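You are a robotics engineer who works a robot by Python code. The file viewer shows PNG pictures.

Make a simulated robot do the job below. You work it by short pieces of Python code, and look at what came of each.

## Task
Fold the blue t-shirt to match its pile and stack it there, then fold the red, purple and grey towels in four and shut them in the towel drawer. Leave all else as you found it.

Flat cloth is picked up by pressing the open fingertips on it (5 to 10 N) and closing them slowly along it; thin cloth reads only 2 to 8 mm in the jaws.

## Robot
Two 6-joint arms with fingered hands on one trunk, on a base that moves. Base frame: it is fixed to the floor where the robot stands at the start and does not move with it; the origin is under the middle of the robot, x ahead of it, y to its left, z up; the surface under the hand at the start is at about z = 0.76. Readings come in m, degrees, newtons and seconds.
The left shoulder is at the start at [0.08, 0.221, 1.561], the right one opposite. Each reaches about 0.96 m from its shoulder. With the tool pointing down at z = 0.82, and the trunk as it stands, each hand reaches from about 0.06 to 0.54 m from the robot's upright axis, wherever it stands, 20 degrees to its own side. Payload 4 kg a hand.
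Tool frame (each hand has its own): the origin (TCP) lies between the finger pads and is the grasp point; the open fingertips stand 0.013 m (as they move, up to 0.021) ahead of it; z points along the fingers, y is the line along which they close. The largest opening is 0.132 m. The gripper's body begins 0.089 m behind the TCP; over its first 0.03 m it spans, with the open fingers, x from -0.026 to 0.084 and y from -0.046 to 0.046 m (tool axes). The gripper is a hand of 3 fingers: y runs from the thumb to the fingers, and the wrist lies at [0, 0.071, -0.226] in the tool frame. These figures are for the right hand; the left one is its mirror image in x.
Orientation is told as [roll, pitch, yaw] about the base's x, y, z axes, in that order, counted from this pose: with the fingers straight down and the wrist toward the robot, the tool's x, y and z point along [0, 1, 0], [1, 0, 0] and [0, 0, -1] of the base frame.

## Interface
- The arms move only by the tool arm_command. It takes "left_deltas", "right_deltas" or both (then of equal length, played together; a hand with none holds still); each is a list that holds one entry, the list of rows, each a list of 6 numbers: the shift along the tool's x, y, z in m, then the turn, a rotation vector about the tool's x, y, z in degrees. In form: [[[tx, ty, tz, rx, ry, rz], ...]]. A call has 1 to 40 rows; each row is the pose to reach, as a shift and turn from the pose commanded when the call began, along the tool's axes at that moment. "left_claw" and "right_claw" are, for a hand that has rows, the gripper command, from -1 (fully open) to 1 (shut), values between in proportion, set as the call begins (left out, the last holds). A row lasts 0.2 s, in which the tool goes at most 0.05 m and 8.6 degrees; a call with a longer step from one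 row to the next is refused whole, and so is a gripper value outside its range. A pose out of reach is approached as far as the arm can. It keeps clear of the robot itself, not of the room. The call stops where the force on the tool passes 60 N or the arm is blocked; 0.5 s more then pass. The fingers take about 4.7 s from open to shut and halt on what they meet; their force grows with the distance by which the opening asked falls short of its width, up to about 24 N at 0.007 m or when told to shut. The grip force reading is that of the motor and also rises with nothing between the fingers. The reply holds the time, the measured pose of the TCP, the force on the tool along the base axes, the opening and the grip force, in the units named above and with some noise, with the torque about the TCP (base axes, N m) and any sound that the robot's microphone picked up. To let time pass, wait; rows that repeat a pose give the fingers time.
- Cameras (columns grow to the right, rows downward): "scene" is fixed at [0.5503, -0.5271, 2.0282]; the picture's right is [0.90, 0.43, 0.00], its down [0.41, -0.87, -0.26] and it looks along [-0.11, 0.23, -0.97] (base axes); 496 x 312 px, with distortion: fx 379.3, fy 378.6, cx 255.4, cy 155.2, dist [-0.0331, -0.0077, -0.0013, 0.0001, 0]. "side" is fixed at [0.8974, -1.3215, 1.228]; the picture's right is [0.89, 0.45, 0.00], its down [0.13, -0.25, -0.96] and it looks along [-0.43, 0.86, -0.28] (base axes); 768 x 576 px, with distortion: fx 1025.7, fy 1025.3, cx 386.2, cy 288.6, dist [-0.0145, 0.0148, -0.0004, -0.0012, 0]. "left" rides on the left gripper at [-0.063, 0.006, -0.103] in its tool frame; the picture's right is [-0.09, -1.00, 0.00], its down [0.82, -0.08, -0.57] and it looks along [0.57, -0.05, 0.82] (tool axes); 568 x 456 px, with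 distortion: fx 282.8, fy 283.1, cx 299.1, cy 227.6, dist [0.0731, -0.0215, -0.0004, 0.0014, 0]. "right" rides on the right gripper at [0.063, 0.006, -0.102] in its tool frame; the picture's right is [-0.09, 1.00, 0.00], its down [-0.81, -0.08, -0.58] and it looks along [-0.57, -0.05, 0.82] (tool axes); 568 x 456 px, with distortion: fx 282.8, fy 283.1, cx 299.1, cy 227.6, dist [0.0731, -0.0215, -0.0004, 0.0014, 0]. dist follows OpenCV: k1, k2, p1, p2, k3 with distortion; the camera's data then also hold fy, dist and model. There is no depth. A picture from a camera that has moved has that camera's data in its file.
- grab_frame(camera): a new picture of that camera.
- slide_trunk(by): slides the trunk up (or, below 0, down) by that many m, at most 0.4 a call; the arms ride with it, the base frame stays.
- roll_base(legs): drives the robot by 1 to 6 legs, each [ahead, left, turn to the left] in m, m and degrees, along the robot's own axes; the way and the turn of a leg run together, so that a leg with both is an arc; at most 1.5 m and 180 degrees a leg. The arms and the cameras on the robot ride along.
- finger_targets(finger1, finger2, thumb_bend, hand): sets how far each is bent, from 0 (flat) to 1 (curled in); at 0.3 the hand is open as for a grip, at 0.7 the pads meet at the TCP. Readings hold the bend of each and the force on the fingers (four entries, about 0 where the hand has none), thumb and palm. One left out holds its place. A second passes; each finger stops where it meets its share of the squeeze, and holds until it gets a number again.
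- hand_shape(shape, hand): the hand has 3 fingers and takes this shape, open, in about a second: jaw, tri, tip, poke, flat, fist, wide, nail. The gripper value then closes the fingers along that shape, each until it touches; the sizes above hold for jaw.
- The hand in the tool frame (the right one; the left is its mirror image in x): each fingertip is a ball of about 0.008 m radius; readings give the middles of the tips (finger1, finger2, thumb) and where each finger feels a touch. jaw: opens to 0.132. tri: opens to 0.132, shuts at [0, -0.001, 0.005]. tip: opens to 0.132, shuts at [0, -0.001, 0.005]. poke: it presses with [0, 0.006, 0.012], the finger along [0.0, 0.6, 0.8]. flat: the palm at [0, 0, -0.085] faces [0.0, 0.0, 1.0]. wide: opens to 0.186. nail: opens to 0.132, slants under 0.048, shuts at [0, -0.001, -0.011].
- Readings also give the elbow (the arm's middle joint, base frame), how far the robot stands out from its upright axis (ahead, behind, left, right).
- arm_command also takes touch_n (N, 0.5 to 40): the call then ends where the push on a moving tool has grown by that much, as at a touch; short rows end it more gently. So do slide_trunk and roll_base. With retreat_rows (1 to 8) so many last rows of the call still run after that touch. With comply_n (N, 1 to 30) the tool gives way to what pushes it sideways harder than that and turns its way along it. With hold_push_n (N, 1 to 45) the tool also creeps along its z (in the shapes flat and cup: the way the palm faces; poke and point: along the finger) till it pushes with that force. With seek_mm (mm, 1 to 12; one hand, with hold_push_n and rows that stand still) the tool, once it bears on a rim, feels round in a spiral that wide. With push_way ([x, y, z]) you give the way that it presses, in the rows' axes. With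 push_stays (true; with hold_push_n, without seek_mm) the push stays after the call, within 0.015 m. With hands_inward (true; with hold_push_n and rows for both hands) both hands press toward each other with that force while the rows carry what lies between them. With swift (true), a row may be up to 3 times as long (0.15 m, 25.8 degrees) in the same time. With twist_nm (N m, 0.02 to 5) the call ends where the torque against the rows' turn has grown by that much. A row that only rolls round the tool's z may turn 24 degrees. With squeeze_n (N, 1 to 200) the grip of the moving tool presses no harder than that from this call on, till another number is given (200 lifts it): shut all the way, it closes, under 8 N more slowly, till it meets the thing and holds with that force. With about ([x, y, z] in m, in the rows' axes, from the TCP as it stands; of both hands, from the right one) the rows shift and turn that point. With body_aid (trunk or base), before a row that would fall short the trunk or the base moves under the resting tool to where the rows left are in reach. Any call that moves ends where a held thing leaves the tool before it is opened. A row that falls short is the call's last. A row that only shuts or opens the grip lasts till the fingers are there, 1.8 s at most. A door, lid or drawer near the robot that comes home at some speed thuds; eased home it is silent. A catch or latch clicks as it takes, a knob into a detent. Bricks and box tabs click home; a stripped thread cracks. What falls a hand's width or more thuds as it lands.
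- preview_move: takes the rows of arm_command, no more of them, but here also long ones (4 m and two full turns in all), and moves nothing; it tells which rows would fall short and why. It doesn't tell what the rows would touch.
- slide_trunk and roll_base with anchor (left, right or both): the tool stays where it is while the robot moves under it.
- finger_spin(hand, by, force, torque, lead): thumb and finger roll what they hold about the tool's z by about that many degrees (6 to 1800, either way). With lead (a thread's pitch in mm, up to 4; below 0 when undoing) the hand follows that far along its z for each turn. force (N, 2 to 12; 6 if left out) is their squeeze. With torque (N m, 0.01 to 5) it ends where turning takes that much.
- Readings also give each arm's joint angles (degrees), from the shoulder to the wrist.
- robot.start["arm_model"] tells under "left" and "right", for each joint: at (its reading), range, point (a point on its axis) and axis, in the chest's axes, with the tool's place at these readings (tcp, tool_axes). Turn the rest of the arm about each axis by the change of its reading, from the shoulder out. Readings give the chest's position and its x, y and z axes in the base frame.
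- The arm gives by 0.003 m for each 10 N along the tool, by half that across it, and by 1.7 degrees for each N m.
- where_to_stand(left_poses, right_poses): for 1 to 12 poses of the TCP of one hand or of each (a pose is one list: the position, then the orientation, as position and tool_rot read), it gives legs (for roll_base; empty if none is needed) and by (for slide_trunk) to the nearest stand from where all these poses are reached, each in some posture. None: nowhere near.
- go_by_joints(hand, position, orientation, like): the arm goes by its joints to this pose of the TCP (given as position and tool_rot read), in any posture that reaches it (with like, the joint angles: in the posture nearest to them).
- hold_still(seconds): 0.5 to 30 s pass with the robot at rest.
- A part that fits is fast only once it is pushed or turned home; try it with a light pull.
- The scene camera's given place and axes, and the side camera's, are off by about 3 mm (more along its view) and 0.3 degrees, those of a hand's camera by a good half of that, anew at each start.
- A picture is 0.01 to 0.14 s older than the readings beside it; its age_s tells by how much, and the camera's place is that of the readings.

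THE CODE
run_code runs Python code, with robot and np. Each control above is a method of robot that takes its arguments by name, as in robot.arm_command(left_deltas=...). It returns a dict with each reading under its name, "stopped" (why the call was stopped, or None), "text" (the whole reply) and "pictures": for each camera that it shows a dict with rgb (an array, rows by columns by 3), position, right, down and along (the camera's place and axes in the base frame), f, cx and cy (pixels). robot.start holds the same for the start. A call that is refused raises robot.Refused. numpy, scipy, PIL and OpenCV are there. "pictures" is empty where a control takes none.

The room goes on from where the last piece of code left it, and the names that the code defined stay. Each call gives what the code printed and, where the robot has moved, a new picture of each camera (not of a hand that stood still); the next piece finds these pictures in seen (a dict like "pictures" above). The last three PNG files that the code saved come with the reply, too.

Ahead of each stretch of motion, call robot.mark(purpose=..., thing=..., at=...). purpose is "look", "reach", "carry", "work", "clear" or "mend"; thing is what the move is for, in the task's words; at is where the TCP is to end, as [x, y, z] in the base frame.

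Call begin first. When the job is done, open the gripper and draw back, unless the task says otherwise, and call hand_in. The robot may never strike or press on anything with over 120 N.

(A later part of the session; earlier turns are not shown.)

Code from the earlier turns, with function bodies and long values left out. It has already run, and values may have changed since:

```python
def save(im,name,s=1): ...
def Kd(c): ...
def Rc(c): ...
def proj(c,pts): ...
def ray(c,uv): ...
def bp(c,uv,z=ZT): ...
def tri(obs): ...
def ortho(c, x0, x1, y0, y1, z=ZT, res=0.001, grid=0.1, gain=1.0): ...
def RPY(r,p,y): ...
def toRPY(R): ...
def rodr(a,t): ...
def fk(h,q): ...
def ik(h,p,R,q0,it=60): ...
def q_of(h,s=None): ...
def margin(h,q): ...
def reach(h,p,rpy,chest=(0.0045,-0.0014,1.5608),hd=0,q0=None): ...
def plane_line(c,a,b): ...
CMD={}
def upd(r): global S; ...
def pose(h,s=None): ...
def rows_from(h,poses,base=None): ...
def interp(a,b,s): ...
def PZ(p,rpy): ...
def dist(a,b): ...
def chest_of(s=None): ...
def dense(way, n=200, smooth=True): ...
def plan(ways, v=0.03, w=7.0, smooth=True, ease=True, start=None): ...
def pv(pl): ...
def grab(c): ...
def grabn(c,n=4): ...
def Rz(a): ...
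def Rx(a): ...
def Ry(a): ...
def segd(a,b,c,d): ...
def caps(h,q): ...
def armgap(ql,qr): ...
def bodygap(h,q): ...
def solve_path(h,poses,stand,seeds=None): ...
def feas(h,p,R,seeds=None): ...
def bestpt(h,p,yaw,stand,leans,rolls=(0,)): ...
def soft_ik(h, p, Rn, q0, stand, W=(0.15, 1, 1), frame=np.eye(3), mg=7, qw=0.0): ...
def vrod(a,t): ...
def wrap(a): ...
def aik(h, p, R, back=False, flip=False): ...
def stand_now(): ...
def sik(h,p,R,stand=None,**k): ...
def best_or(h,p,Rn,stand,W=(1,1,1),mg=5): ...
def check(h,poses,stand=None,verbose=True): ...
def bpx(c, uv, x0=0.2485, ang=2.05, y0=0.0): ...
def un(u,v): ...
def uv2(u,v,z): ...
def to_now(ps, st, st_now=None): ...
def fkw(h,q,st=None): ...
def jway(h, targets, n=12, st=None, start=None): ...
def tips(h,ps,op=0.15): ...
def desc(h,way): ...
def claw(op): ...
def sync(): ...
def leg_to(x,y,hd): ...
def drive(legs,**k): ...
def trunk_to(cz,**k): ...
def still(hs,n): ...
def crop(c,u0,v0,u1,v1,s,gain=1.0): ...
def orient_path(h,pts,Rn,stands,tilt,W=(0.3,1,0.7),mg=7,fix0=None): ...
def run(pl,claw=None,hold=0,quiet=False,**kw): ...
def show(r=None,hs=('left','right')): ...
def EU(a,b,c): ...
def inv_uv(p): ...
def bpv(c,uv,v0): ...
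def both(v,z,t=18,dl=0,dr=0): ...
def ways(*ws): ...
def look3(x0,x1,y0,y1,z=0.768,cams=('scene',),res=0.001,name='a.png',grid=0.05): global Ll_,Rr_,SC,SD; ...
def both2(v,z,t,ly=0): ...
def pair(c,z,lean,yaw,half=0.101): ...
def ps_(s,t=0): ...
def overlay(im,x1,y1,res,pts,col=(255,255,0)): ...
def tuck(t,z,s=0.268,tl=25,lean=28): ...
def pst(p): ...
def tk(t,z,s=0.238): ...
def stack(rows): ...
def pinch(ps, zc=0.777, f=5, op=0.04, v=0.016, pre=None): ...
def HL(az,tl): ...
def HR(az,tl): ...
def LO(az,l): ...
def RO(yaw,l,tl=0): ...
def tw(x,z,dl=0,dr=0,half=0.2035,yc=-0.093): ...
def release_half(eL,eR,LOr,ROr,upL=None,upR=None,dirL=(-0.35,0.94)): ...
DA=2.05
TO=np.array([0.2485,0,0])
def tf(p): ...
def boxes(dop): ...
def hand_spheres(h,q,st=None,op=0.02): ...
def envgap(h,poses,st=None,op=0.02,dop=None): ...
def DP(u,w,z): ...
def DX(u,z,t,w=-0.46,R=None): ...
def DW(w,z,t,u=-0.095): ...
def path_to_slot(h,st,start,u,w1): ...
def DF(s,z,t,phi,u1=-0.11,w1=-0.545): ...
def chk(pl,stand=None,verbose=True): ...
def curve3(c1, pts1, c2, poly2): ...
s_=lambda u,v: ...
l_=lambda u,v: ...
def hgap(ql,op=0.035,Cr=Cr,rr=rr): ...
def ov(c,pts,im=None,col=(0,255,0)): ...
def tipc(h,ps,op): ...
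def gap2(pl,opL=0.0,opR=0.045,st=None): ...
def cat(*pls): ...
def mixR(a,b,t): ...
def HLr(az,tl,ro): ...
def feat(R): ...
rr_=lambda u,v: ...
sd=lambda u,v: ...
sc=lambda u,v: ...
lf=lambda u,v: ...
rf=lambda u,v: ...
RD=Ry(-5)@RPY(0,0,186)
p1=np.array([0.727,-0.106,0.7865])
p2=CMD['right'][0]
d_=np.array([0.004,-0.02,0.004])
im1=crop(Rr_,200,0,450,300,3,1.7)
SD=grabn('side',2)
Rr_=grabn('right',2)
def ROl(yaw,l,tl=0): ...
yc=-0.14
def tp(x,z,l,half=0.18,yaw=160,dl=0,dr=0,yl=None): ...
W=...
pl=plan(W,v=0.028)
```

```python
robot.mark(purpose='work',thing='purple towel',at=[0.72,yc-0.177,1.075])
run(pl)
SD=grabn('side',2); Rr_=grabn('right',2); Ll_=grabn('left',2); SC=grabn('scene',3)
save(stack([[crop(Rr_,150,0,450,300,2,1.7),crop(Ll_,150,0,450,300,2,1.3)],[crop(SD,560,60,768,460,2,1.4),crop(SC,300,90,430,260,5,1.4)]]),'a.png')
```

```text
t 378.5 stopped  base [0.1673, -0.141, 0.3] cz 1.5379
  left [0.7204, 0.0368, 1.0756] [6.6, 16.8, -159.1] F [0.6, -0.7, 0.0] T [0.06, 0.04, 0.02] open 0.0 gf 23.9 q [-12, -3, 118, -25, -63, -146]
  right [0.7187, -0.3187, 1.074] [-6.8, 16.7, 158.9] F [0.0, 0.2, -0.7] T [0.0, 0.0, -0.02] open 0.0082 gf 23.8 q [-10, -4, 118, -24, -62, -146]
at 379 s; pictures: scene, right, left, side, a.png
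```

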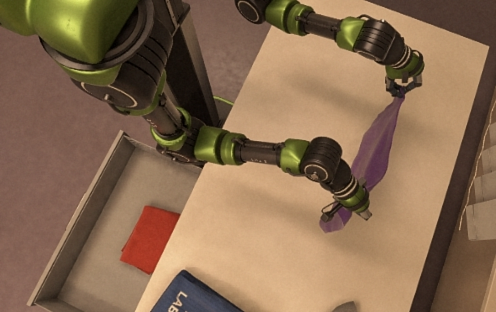

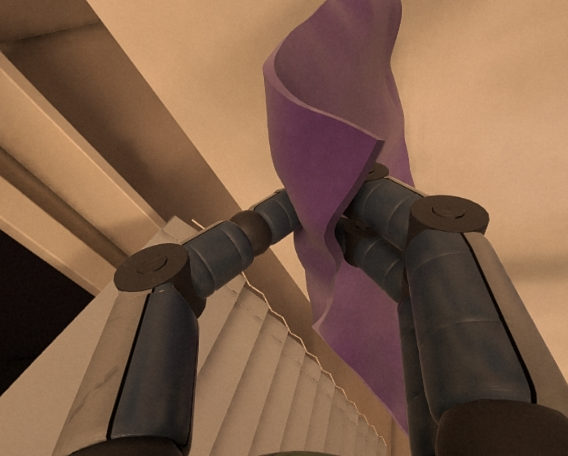

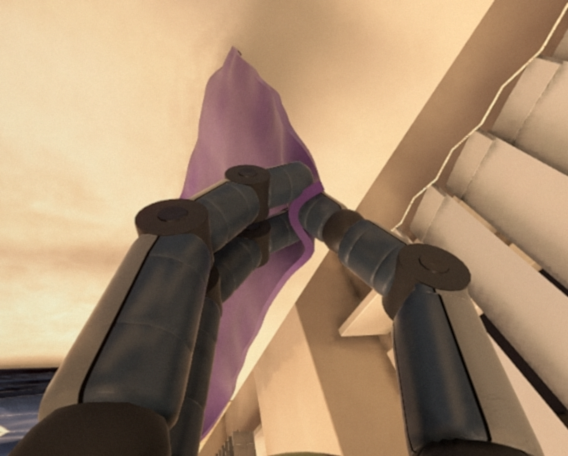

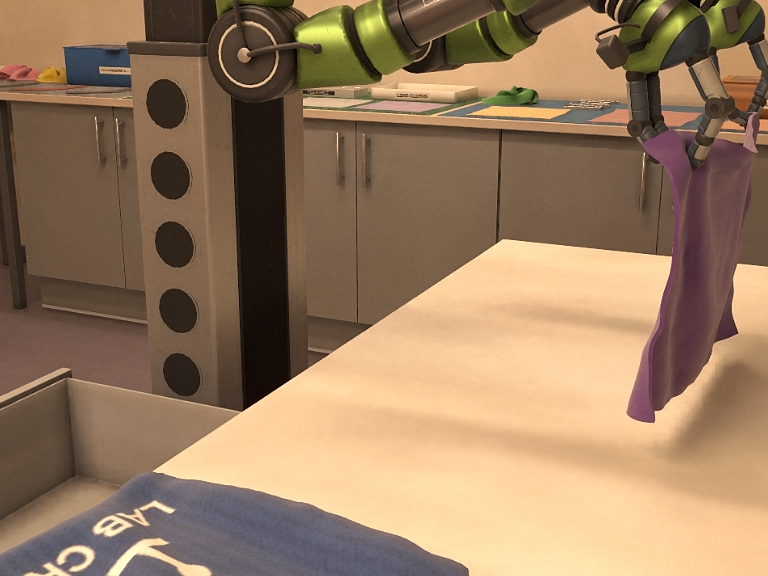

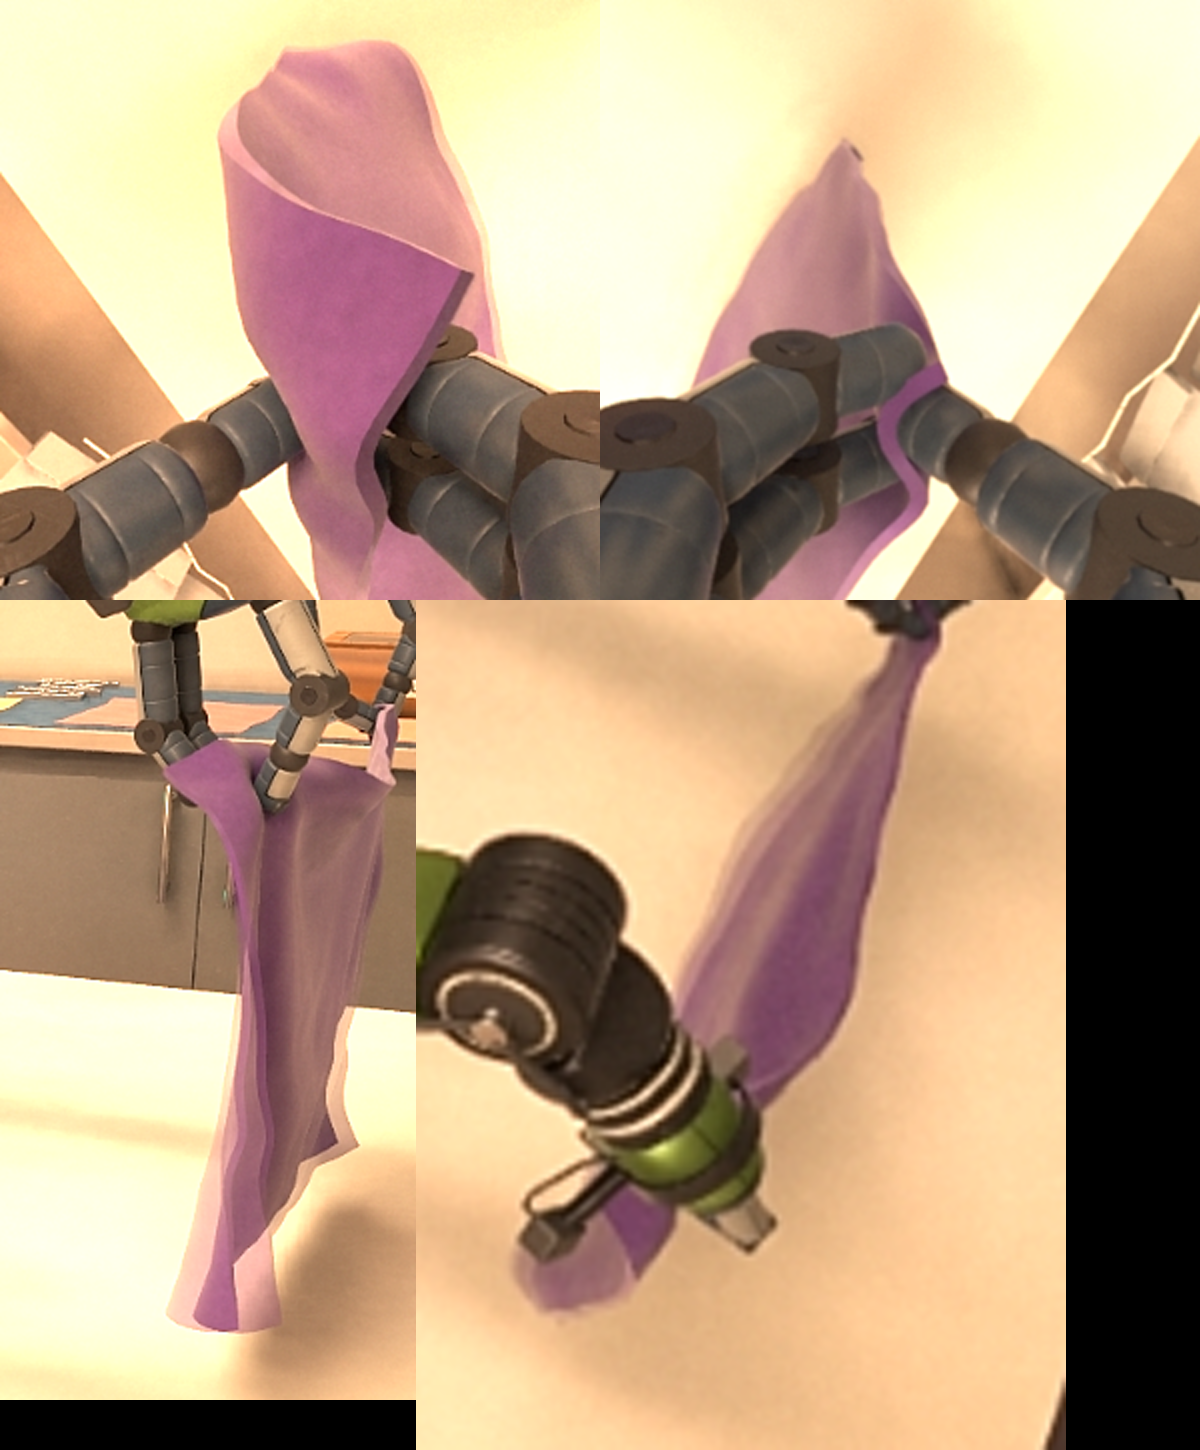

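```python
SD=grabn('side',2); Rr_=grabn('right',2); Ll_=grabn('left',2); SC=grabn('scene',3)
save(stack([[crop(SD,608,80,768,440,3.5,1.4),crop(SC,300,90,430,260,6,1.4)]]),'a.png')
save(stack([[crop(Rr_,150,0,480,456,2,1.7),crop(Ll_,120,0,450,456,2,1.3)]]),'b.png')
```

```text
at 383 s; pictures: a.png, b.png
```

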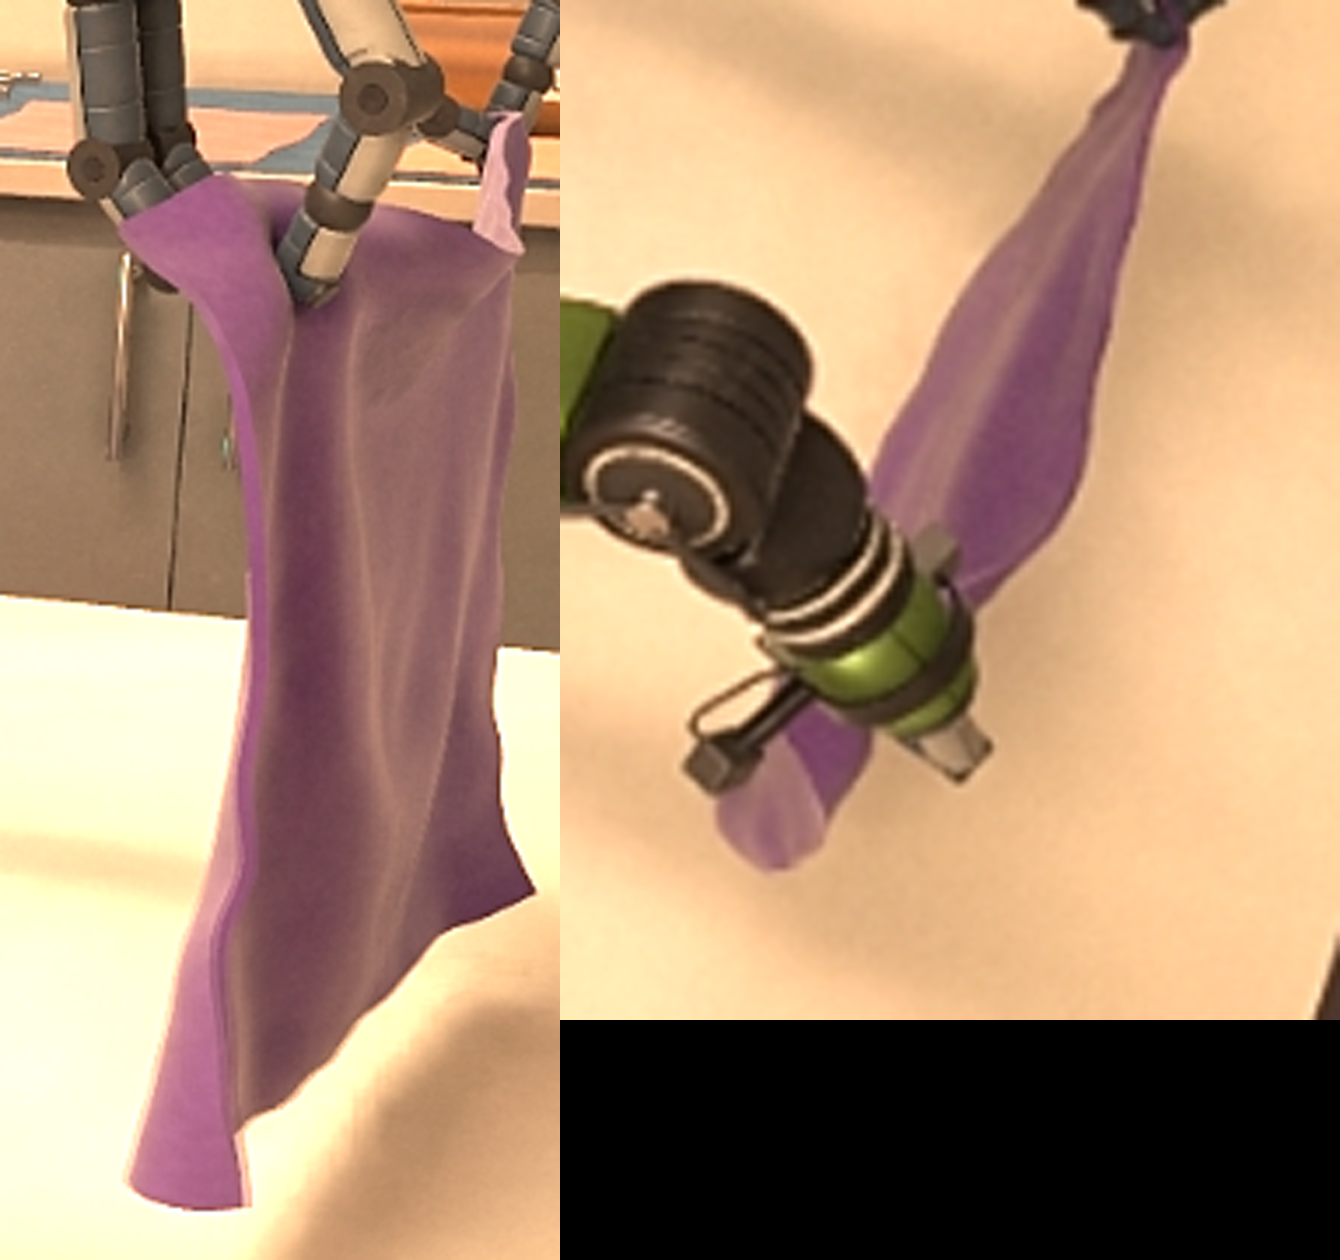

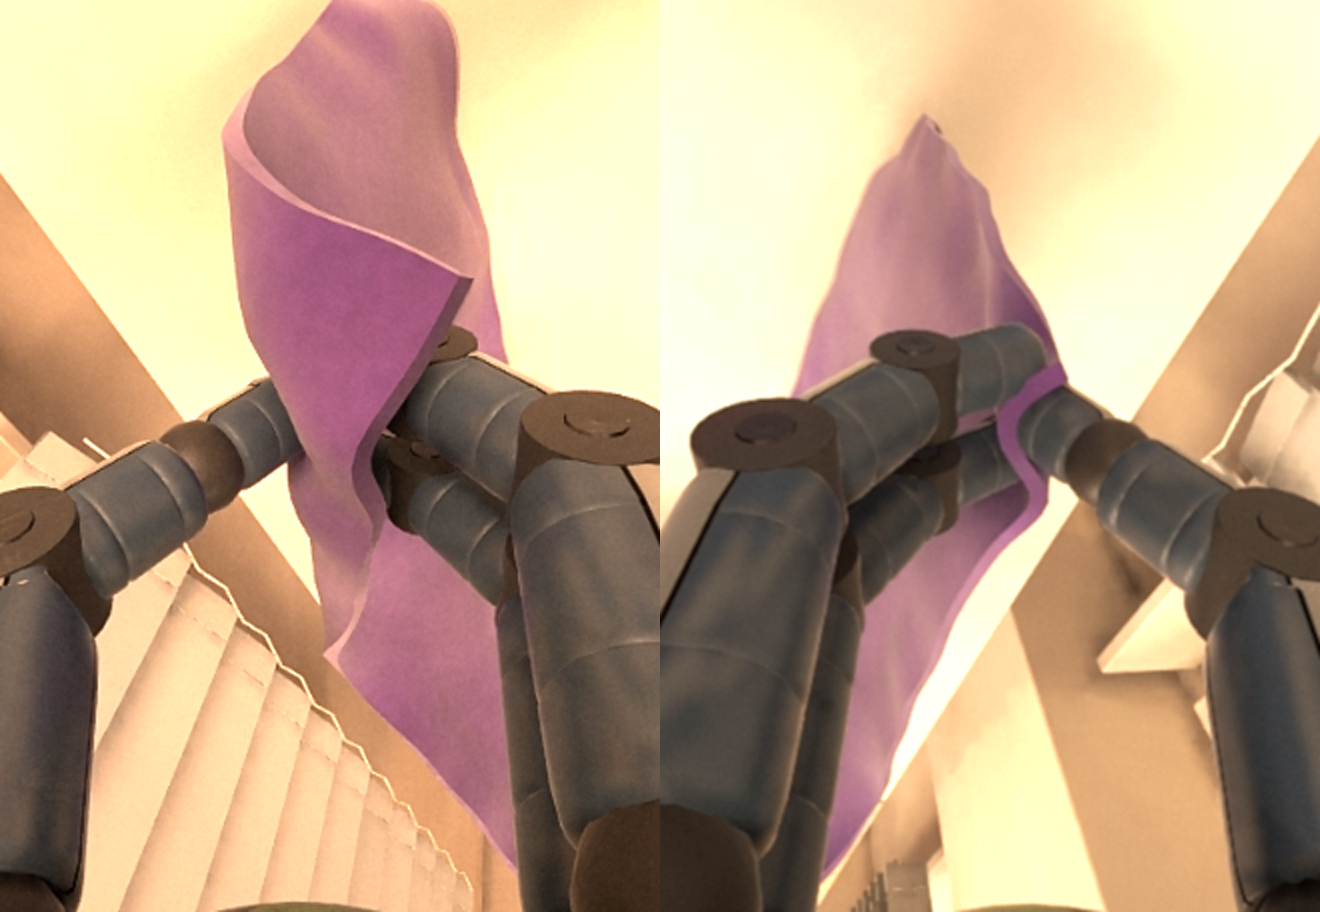

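```python
sd=lambda u,v:(608+u/3.5-0.36,80+v/3.5-0.36); rf=lambda u,v:(150+u/2-0.25,v/2-0.25); lf=lambda u,v:(120+(u-660)/2-0.25,v/2-0.25)
Bq=tri([(SD,sd(535,892)),(Ll_,lf(932,120))]); Cq=tri([(SD,sd(247,1205)),(Rr_,rf(330,2))]); Dq=tri([(SD,sd(122,228)),(Rr_,rf(466,277))])
print('B',Bq,'\nC',Cq,"\nD'",Dq)
print('fold near C',tri([(SD,sd(128,1180)),(Rr_,rf(450,20))]))
pR,RR_=pose('right'); print("D' in tool",RR_.T@(Dq[0]-pR), np.linalg.norm(Dq[0]-Cq[0]),np.linalg.norm(Bq[0]-Cq[0]))
v=ray(Ll_,lf(1062,375))[0]; pL,RL_=pose('left'); print('A ray',[(RL_.T@(np.array(Ll_['position'])+v*t-pL)).round(3) for t in (0.10,0.105,0.11,0.115)])
```

```text
B (array([0.7603, 0.0418, 0.7903]), [0.006670331137544636, 0.006670331137544561]) 
C (array([ 0.7456, -0.3824,  0.8282]), [0.003922773814174468, 0.003922773814174421]) 
D' (array([ 0.6779, -0.3427,  1.0859]), [0.002031277438090233, 0.0020312774380902205])
fold near C (array([ 0.703 , -0.351 ,  0.8146]), [0.0003600457341433777, 0.0003600457341432364])
D' in tool [ 0.0344  0.0248 -0.0241] 0.269422543441795 0.4262014931157996
A ray [array([-0.019, -0.007, -0.014]), array([-0.017, -0.007, -0.009]), array([-0.014, -0.008, -0.005]), array([-0.012, -0.009, -0.   ])]
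at 383 s; pictures: none, as the robot has not moved
```

```python
def tq(x,z,l,dxr,dzr,half=0.184):
    w=tp(x,z,l,half,dr=dxr); w['right']=(w['right'][0]+[0,0,dzr],w['right'][1]); return w
W=ways(tq(0.703,1.046,15,0.0,-0.02,0.183),tq(0.625,0.98,10,0.006,-0.02),tq(0.535,0.905,5,0.012,-0.016))
pl=plan(W,v=0.022)
if chk(pl):
    robot.mark(purpose='work',thing='purple towel',at=W['right'][-1][0].tolist())
    run(pl)
    look3(0.45,0.85,-0.45,0.17,z=0.764,cams=('scene',)); SD=grabn('side',2); Rr_=grabn('right',2); Ll_=grabn('left',2)
    save(stack([[crop(SD,450,220,768,470,3,1.3)],[crop(Rr_,0,0,568,456,1,1.7),crop(Ll_,0,0,568,456,1,1.2)]]),'b.png')
```

```text
left margin 26.2 (row 1/14) jump 2.3 body 0.10 worst q [ -11.   -3.  116.  -24.  -62. -146.] end [ -17.  -25.  112.  -31.  -52. -130.]
right margin 26.2 (row 0/14) jump 2.0 body 0.09 worst q [ -10.   -3.  116.  -24.  -62. -146.] end [ -15.  -24.  108.  -31.  -49. -131.]
  arm gap 0.126 body 0.094 first step 2
t 387.4 stopped  base [0.1673, -0.141, 0.3] cz 1.5379
  left [0.5347, 0.0434, 0.9056] [1.9, 4.6, -159.9] F [1.4, -0.1, -0.3] T [-0.03, 0.18, 0.0] open 0.0 gf 24.0 q [-17, -26, 112, -31, -52, -131]
  right [0.5459, -0.3248, 0.8879] [-2.0, 4.7, 159.8] F [0.0, -0.7, 0.5] T [0.18, 0.02, 0.05] open 0.0082 gf 24.1 q [-15, -24, 108, -31, -49, -130]
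at 388 s; pictures: scene, right, left, side, a.png, b.png
```

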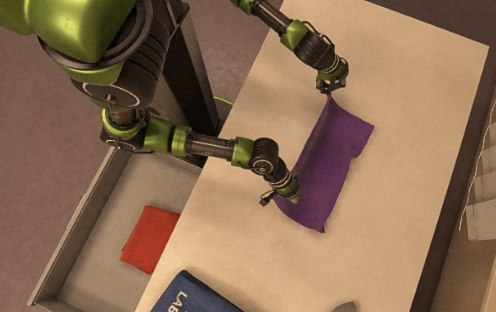

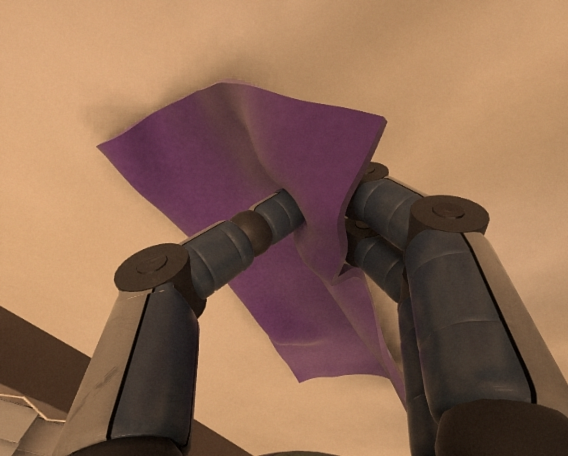

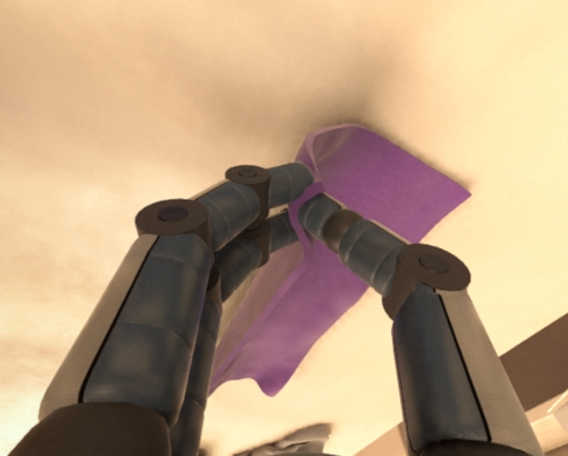

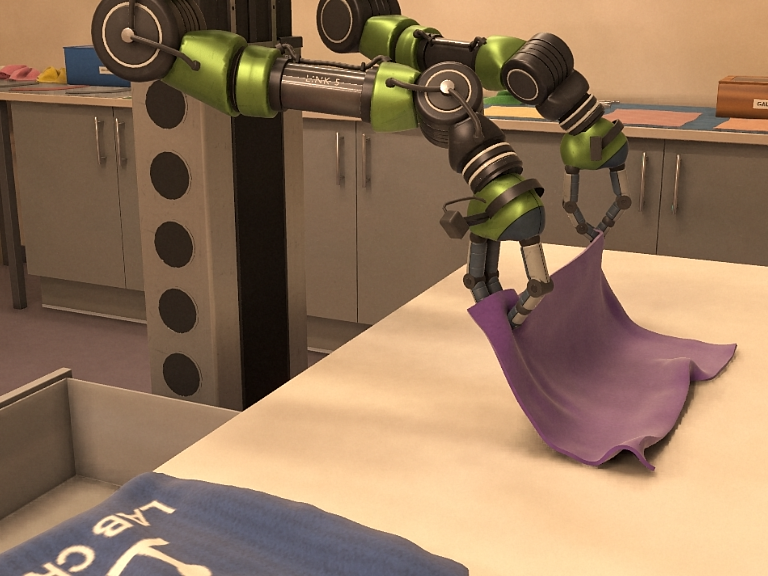

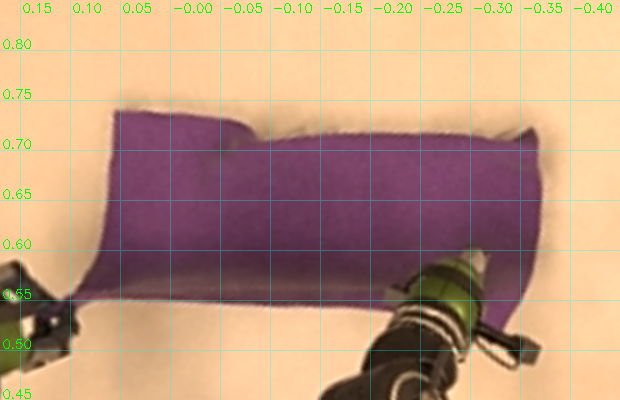

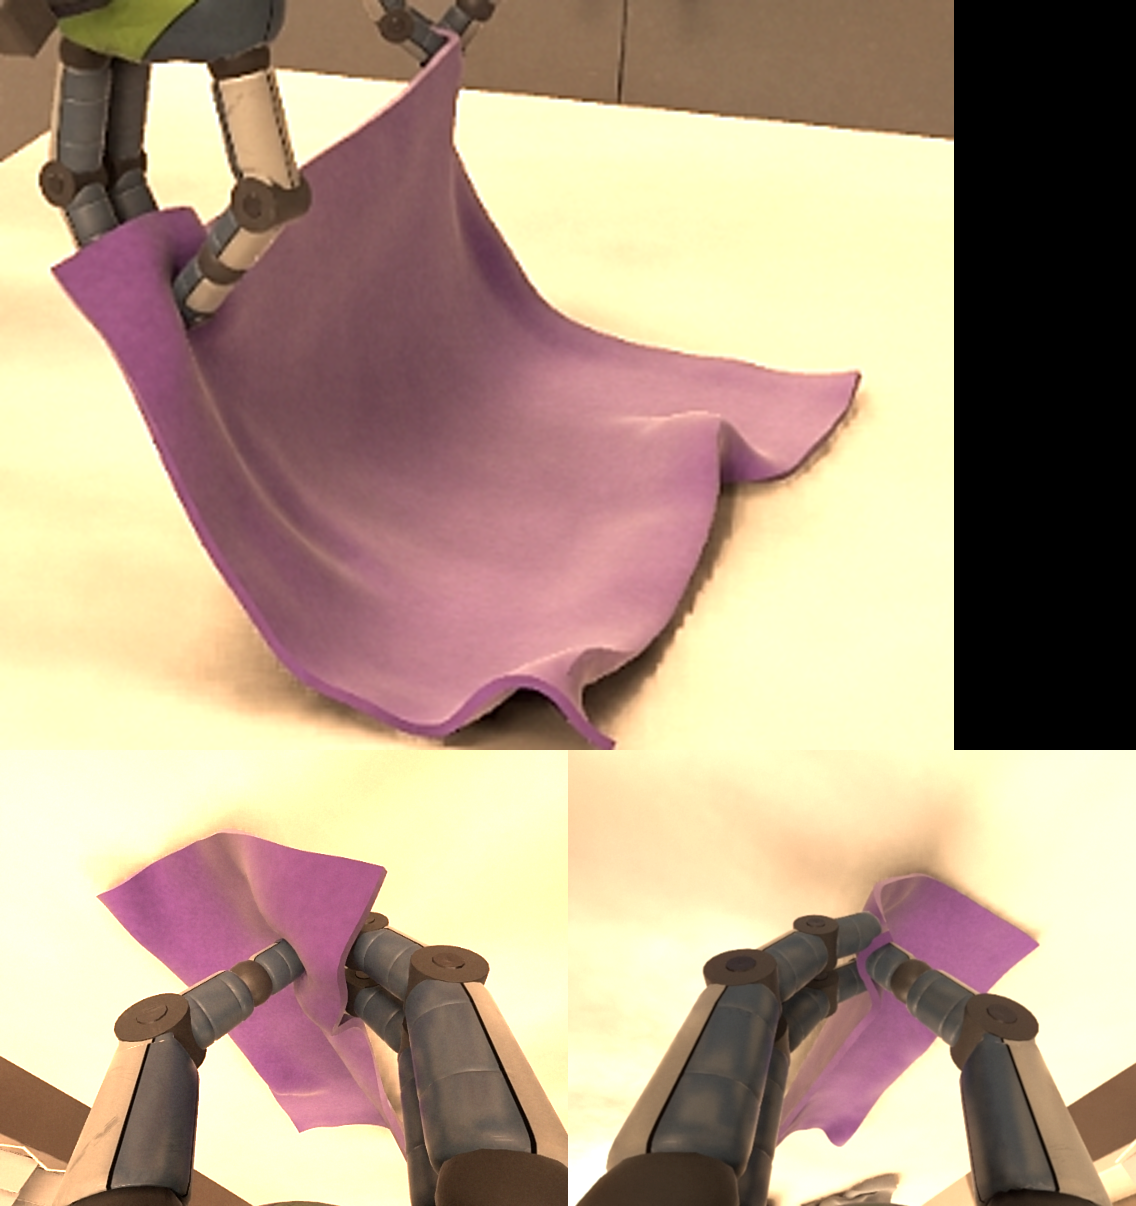

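```python
Bf=tri([(Ll_,(471,194)),(SD,(737,344))]); Cf=tri([(Rr_,(97,147)),(SD,(654,471))]); print(Bf,Cf)
Bf,Cf=Bf[0],Cf[0]
eL=np.array([Bf[0]-0.034,Bf[1]-0.017,0.792]); eR=np.array([Cf[0]-0.047,Cf[1]+0.039,0.790]); print(eL,eR,np.linalg.norm(eL-eR))
RLe,RRe=ROl(160,6),RO(162,6)
def mid(h,e,t,z):
    p=CMD[h][0]+(e-CMD[h][0])*t; p[2]=z; return p
W={'left':[(mid('left',eL,0.4,0.895),RLe),(mid('left',eL,0.8,0.845),RLe),(eL,RLe)],'right':[(mid('right',eR,0.4,0.882),RRe),(mid('right',eR,0.8,0.84),RRe),(eR,RRe)]}
pl=plan(W,v=0.018); print(chk(pl))
```

```text
(array([0.7364, 0.0488, 0.7706]), [0.0019219105452054845, 0.0019219105452054695]) (array([ 0.7202, -0.3754,  0.7681]), [0.0014462541312038684, 0.001446254131203966])
[0.7024 0.0318 0.792 ] [ 0.6732 -0.3364  0.79  ] 0.36939643721487725
left margin 36.4 (row 0/14) jump 5.2 body 0.10 worst q [ -17.  -24.  111.  -31.  -52. -131.] end [ -12.    5.   64.  -39.  -34. -121.]
right margin 33.4 (row 5/14) jump 4.3 body 0.09 worst q [ -10.  -14.   98.  -27.  -44. -139.] end [  -7.   -1.   70.  -34.  -31. -130.]
  arm gap 0.145 body 0.094 first step 2
True
at 388 s; pictures: none, as the robot has not moved
```

```python
robot.mark(purpose='work',thing='purple towel',at=eR.tolist())
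run(pl)
look3(0.5,0.85,-0.45,0.17,z=0.768,cams=('scene',)); SD=grabn('side',2); Rr_=grabn('right',2); Ll_=grabn('left',2)
save(stack([[crop(SD,480,260,768,490,3.5,1.3)],[crop(Rr_,0,0,568,456,1,1.7),crop(Ll_,0,0,568,456,1,1.2)]]),'b.png')
```

```text
t 391.3 stopped  base [0.1673, -0.141, 0.3] cz 1.5379
  left [0.7023, 0.0303, 0.7929] [2.3, 5.6, -159.9] F [0.6, -0.8, 0.8] T [0.09, 0.05, 0.03] open 0.0 gf 23.8 q [-12, 4, 65, -39, -34, -122]
  right [0.6734, -0.3369, 0.7888] [-2.3, 5.7, 161.9] F [-0.1, -0.2, 1.0] T [0.07, 0.02, 0.04] open 0.0082 gf 24.0 q [-7, -2, 71, -34, -30, -130]
at 391 s; pictures: scene, right, left, side, a.png, b.png
```

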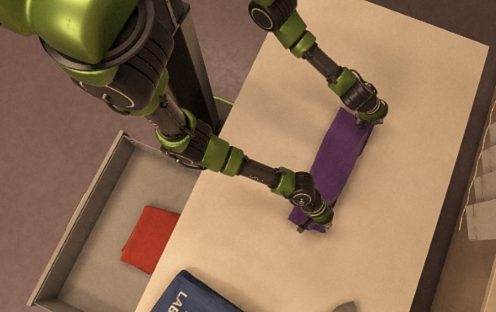

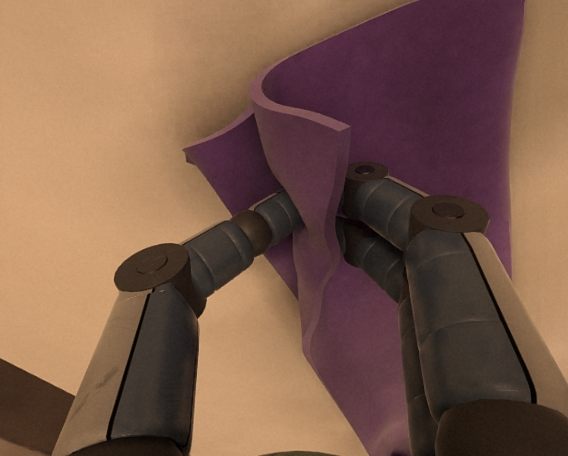

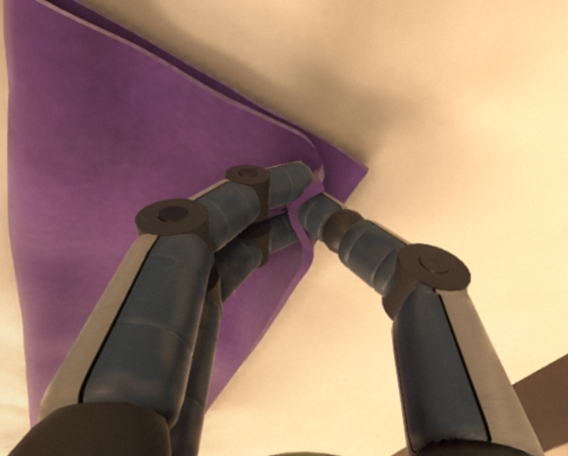

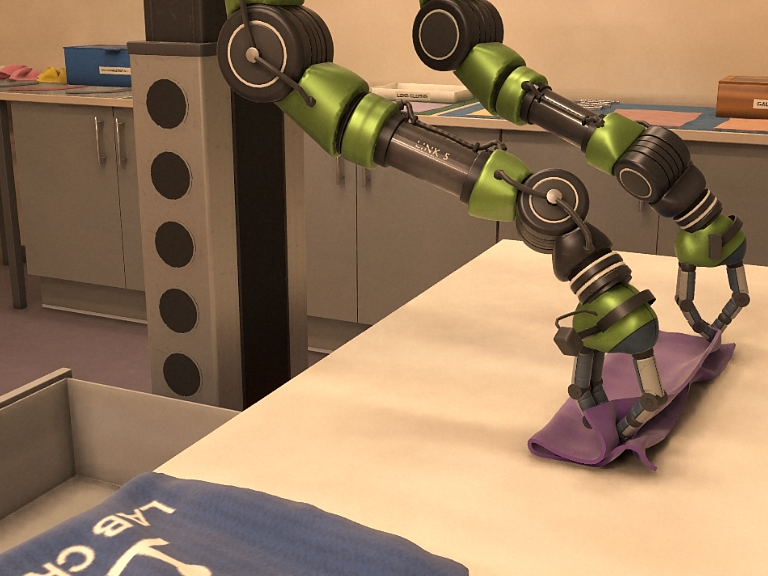

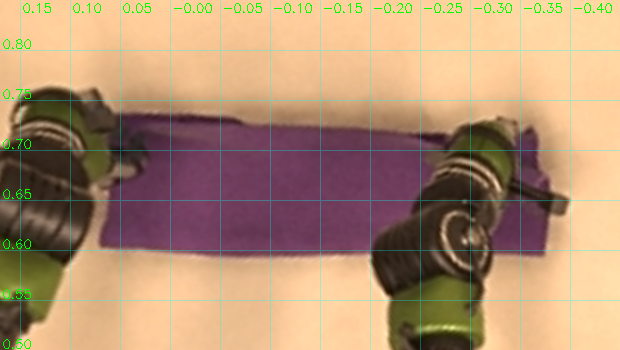

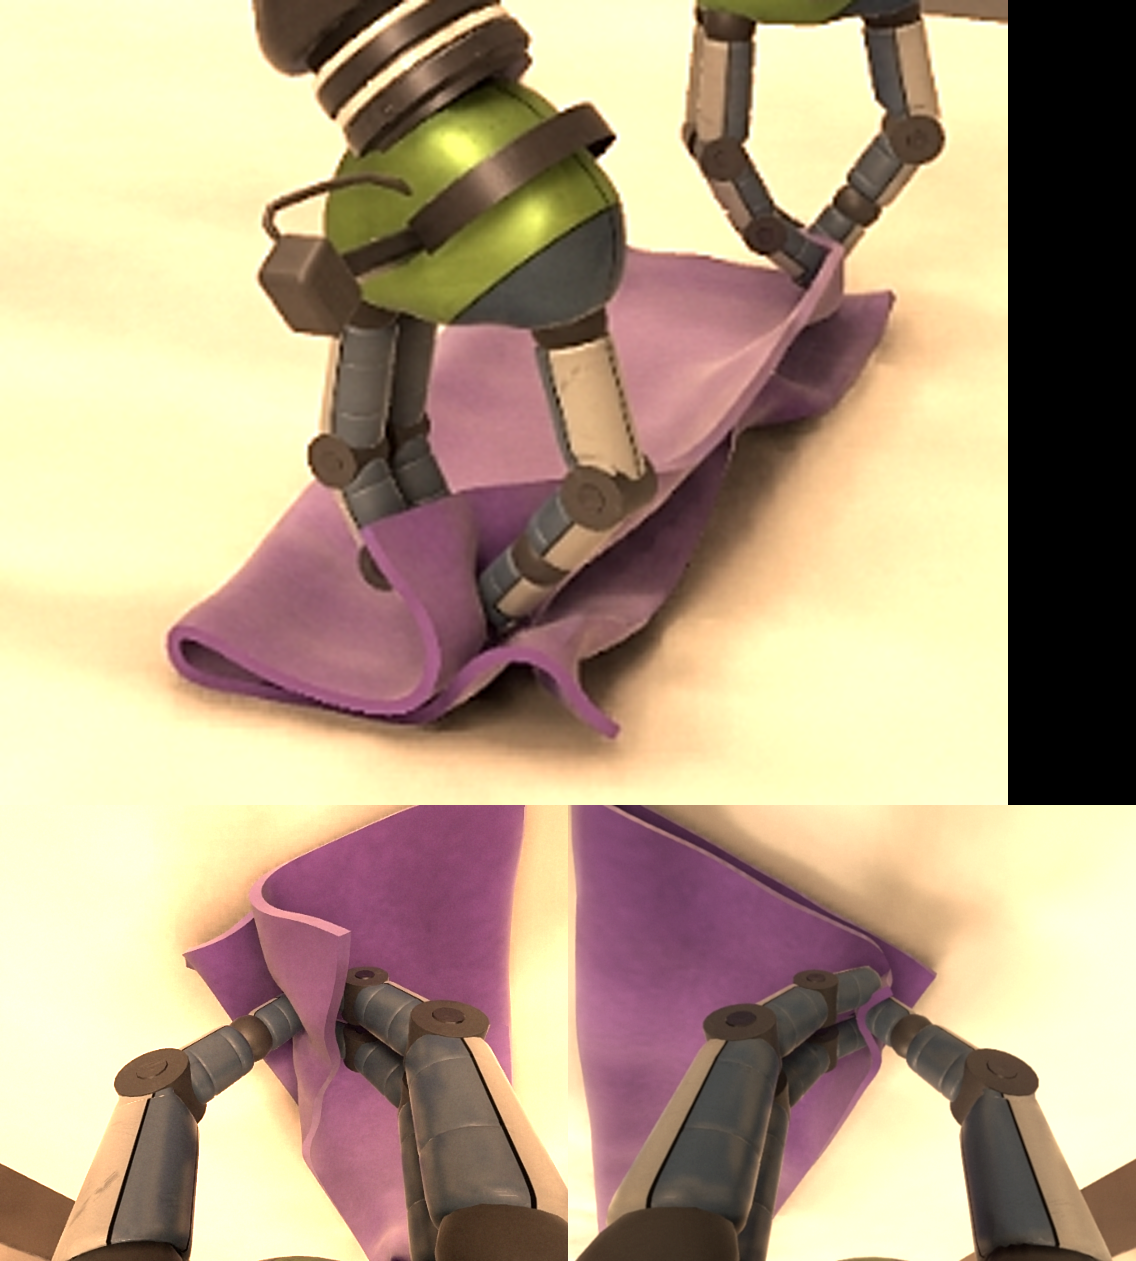

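```python
Lr=[(eL+np.array(a,float),RLe) for a in ([0,0,0],[0.002,0,0.001],[0.005,0,0.004],[0.008,0,0.009],[0.010,0,0.017],[0.011,0.002,0.028],[0.010,0.005,0.042])]
Rr=[(eR+np.array(a,float),RRe) for a in ([0,0,0.001],[0.002,0,0.004],[0.007,0,0.010],[0.014,-0.001,0.017],[0.022,-0.002,0.025],[0.029,-0.002,0.036],[0.032,0.0,0.051])]
rel={'left':Lr,'right':Rr}
RM=RPY(0,0,90); preM=np.array([0.667,-0.175,0.865])
pLw=np.array([0.60,0.17,0.97]); RLw=HL(-45,20)
W=ways({'left':(np.array([0.68,0.075,0.90]),mixR(RLe,RLw,0.4)),'right':(np.array([0.695,-0.28,0.875]),mixR(RRe,RM,0.35))},{'left':(pLw,RLw),'right':(preM,RM)})
pl=cat(rel,plan(W,v=0.028,w=8,start={h:rel[h][-1] for h in rel}))
print(sik('right',[0.667,-0.168,0.779],RM))
if chk(pl):
    robot.mark(purpose='clear',thing='purple towel',at=preM.tolist())
    run(rel,claw={'left':claw(0.03),'right':claw(0.034)},quiet=True)
    robot.mark(purpose='reach',thing='purple towel',at=[0.667,-0.168,0.78])
    run({h:pl[h][7:] for h in pl},claw={'left':claw(0.045),'right':claw(0.05)})
    look3(0.5,0.85,-0.45,0.17,z=0.768,cams=('scene',)); SD=grabn('side',2); Rr_=grabn('right',2)
    save(stack([[crop(SD,480,260,768,490,3.5,1.3)]]),'b.png')
```

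```text
(array([[-31.589 ,  36.8721,  12.1187, -34.1453, -75.77  , -41.5174]]), array([-12.0369]))
left margin 24.9 (row 17/18) jump 6.7 body 0.07 worst q [  20.  -18.  116.   -2.  -55. -147.] end [  20.  -18.  116.   -2.  -55. -147.]
right margin 15.6 (row 17/18) jump 10.5 body 0.14 worst q [-31.  20.  58. -34. -99. -58.] end [-31.  20.  58. -34. -99. -58.]
  arm gap 0.122 body 0.061 first step 1
t 396.3 stopped  base [0.1673, -0.141, 0.3] cz 1.5379
  left [0.5998, 0.1701, 0.9701] [20.2, -0.3, -135.2] F [1.6, -0.9, 0.3] T [0.12, 0.22, 0.0] open 0.0449 gf 0.0 q [20, -18, 116, -1, -55, -148]
  right [0.6663, -0.1756, 0.8644] [-0.2, -0.1, 89.7] F [0.1, -1.8, 0.5] T [0.3, 0.0, 0.0] open 0.0499 gf 0.1 q [-31, 19, 59, -34, -100, -58]
at 396 s; pictures: scene, right, left, side, a.png, b.png
```

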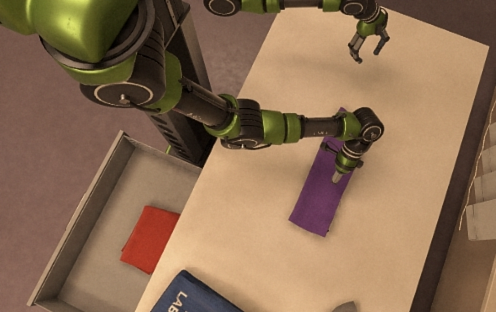

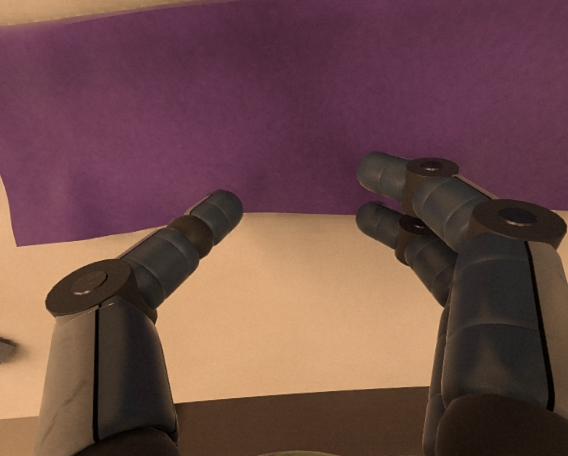

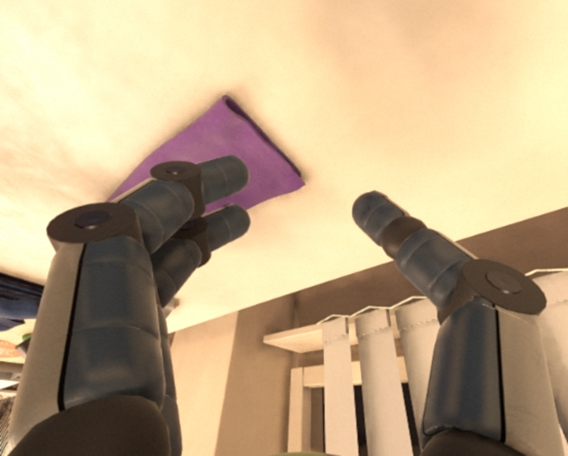

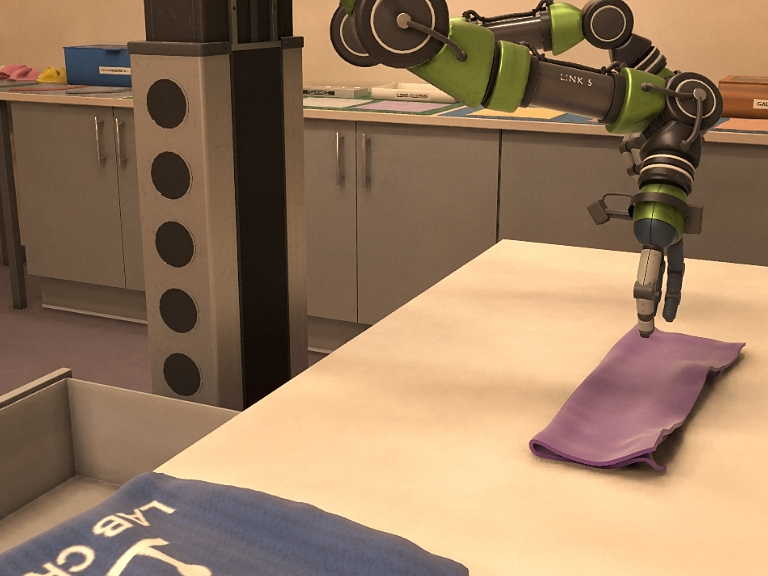

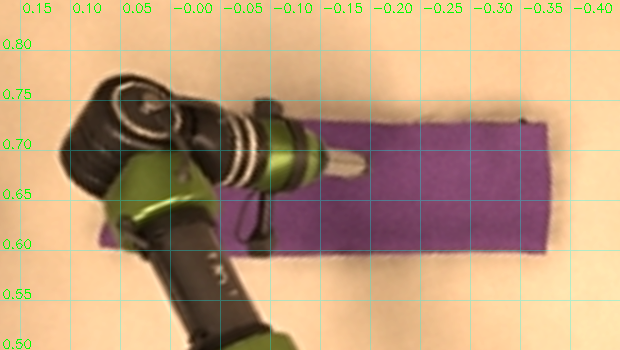

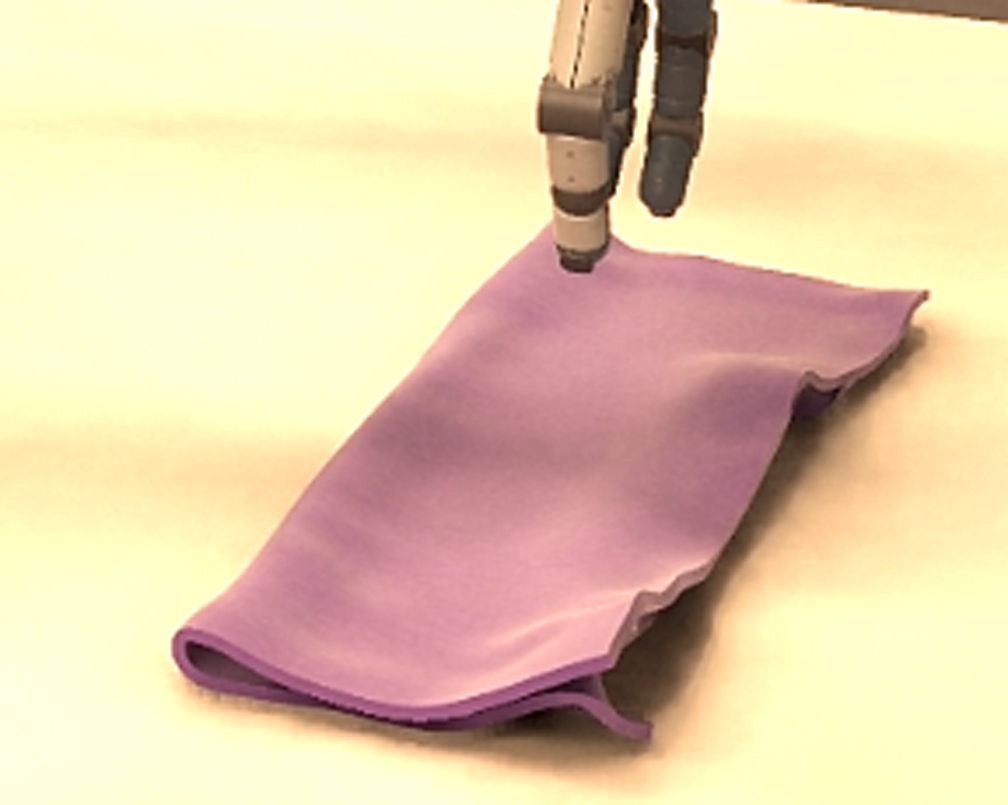

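```python
SC=grabn('scene',6); Ll_=grabn('left',2)
save(ortho(SC,-0.16,0.32,-1.06,-0.28,z=0.585,grid=0.05,gain=1.5),'a.png',1.5)
print(TO,DA)
print('left end',bp(Ll_,[(225,95),(304,184)],0.772), 'right end',bp(Rr_,[(17,246),(0,170)],0.772))
print('edges',bp(Rr_,[(300,213),(250,212),(350,214),(300,5),(200,9)],0.774))
print(bp(SC,[(289,220),(326,237)],0.772))
print(tf(bp(SC,[(146,206),(121,260),(150,274),(180,214)],0.595)))
```

```text
[0.2485 0.     0.    ] 2.05
left end [[0.5993 0.0641 0.772 ]
 [0.7472 0.0463 0.772 ]] right end [[ 0.7361 -0.4202  0.772 ]
 [ 0.6704 -0.387   0.772 ]]
edges [[ 0.7246 -0.1797  0.774 ]
 [ 0.7198 -0.2195  0.774 ]
 [ 0.7295 -0.1398  0.774 ]
 [ 0.5969 -0.1678  0.774 ]
 [ 0.5938 -0.2202  0.774 ]]
[[ 0.6009 -0.3756  0.772 ]
 [ 0.7322 -0.3747  0.772 ]]
[[-0.1707 -0.5318  0.595 ]
 [-0.1644 -0.7459  0.595 ]
 [-0.0439 -0.7472  0.595 ]
 [-0.0388 -0.5078  0.595 ]]
at 396 s; pictures: a.png
```

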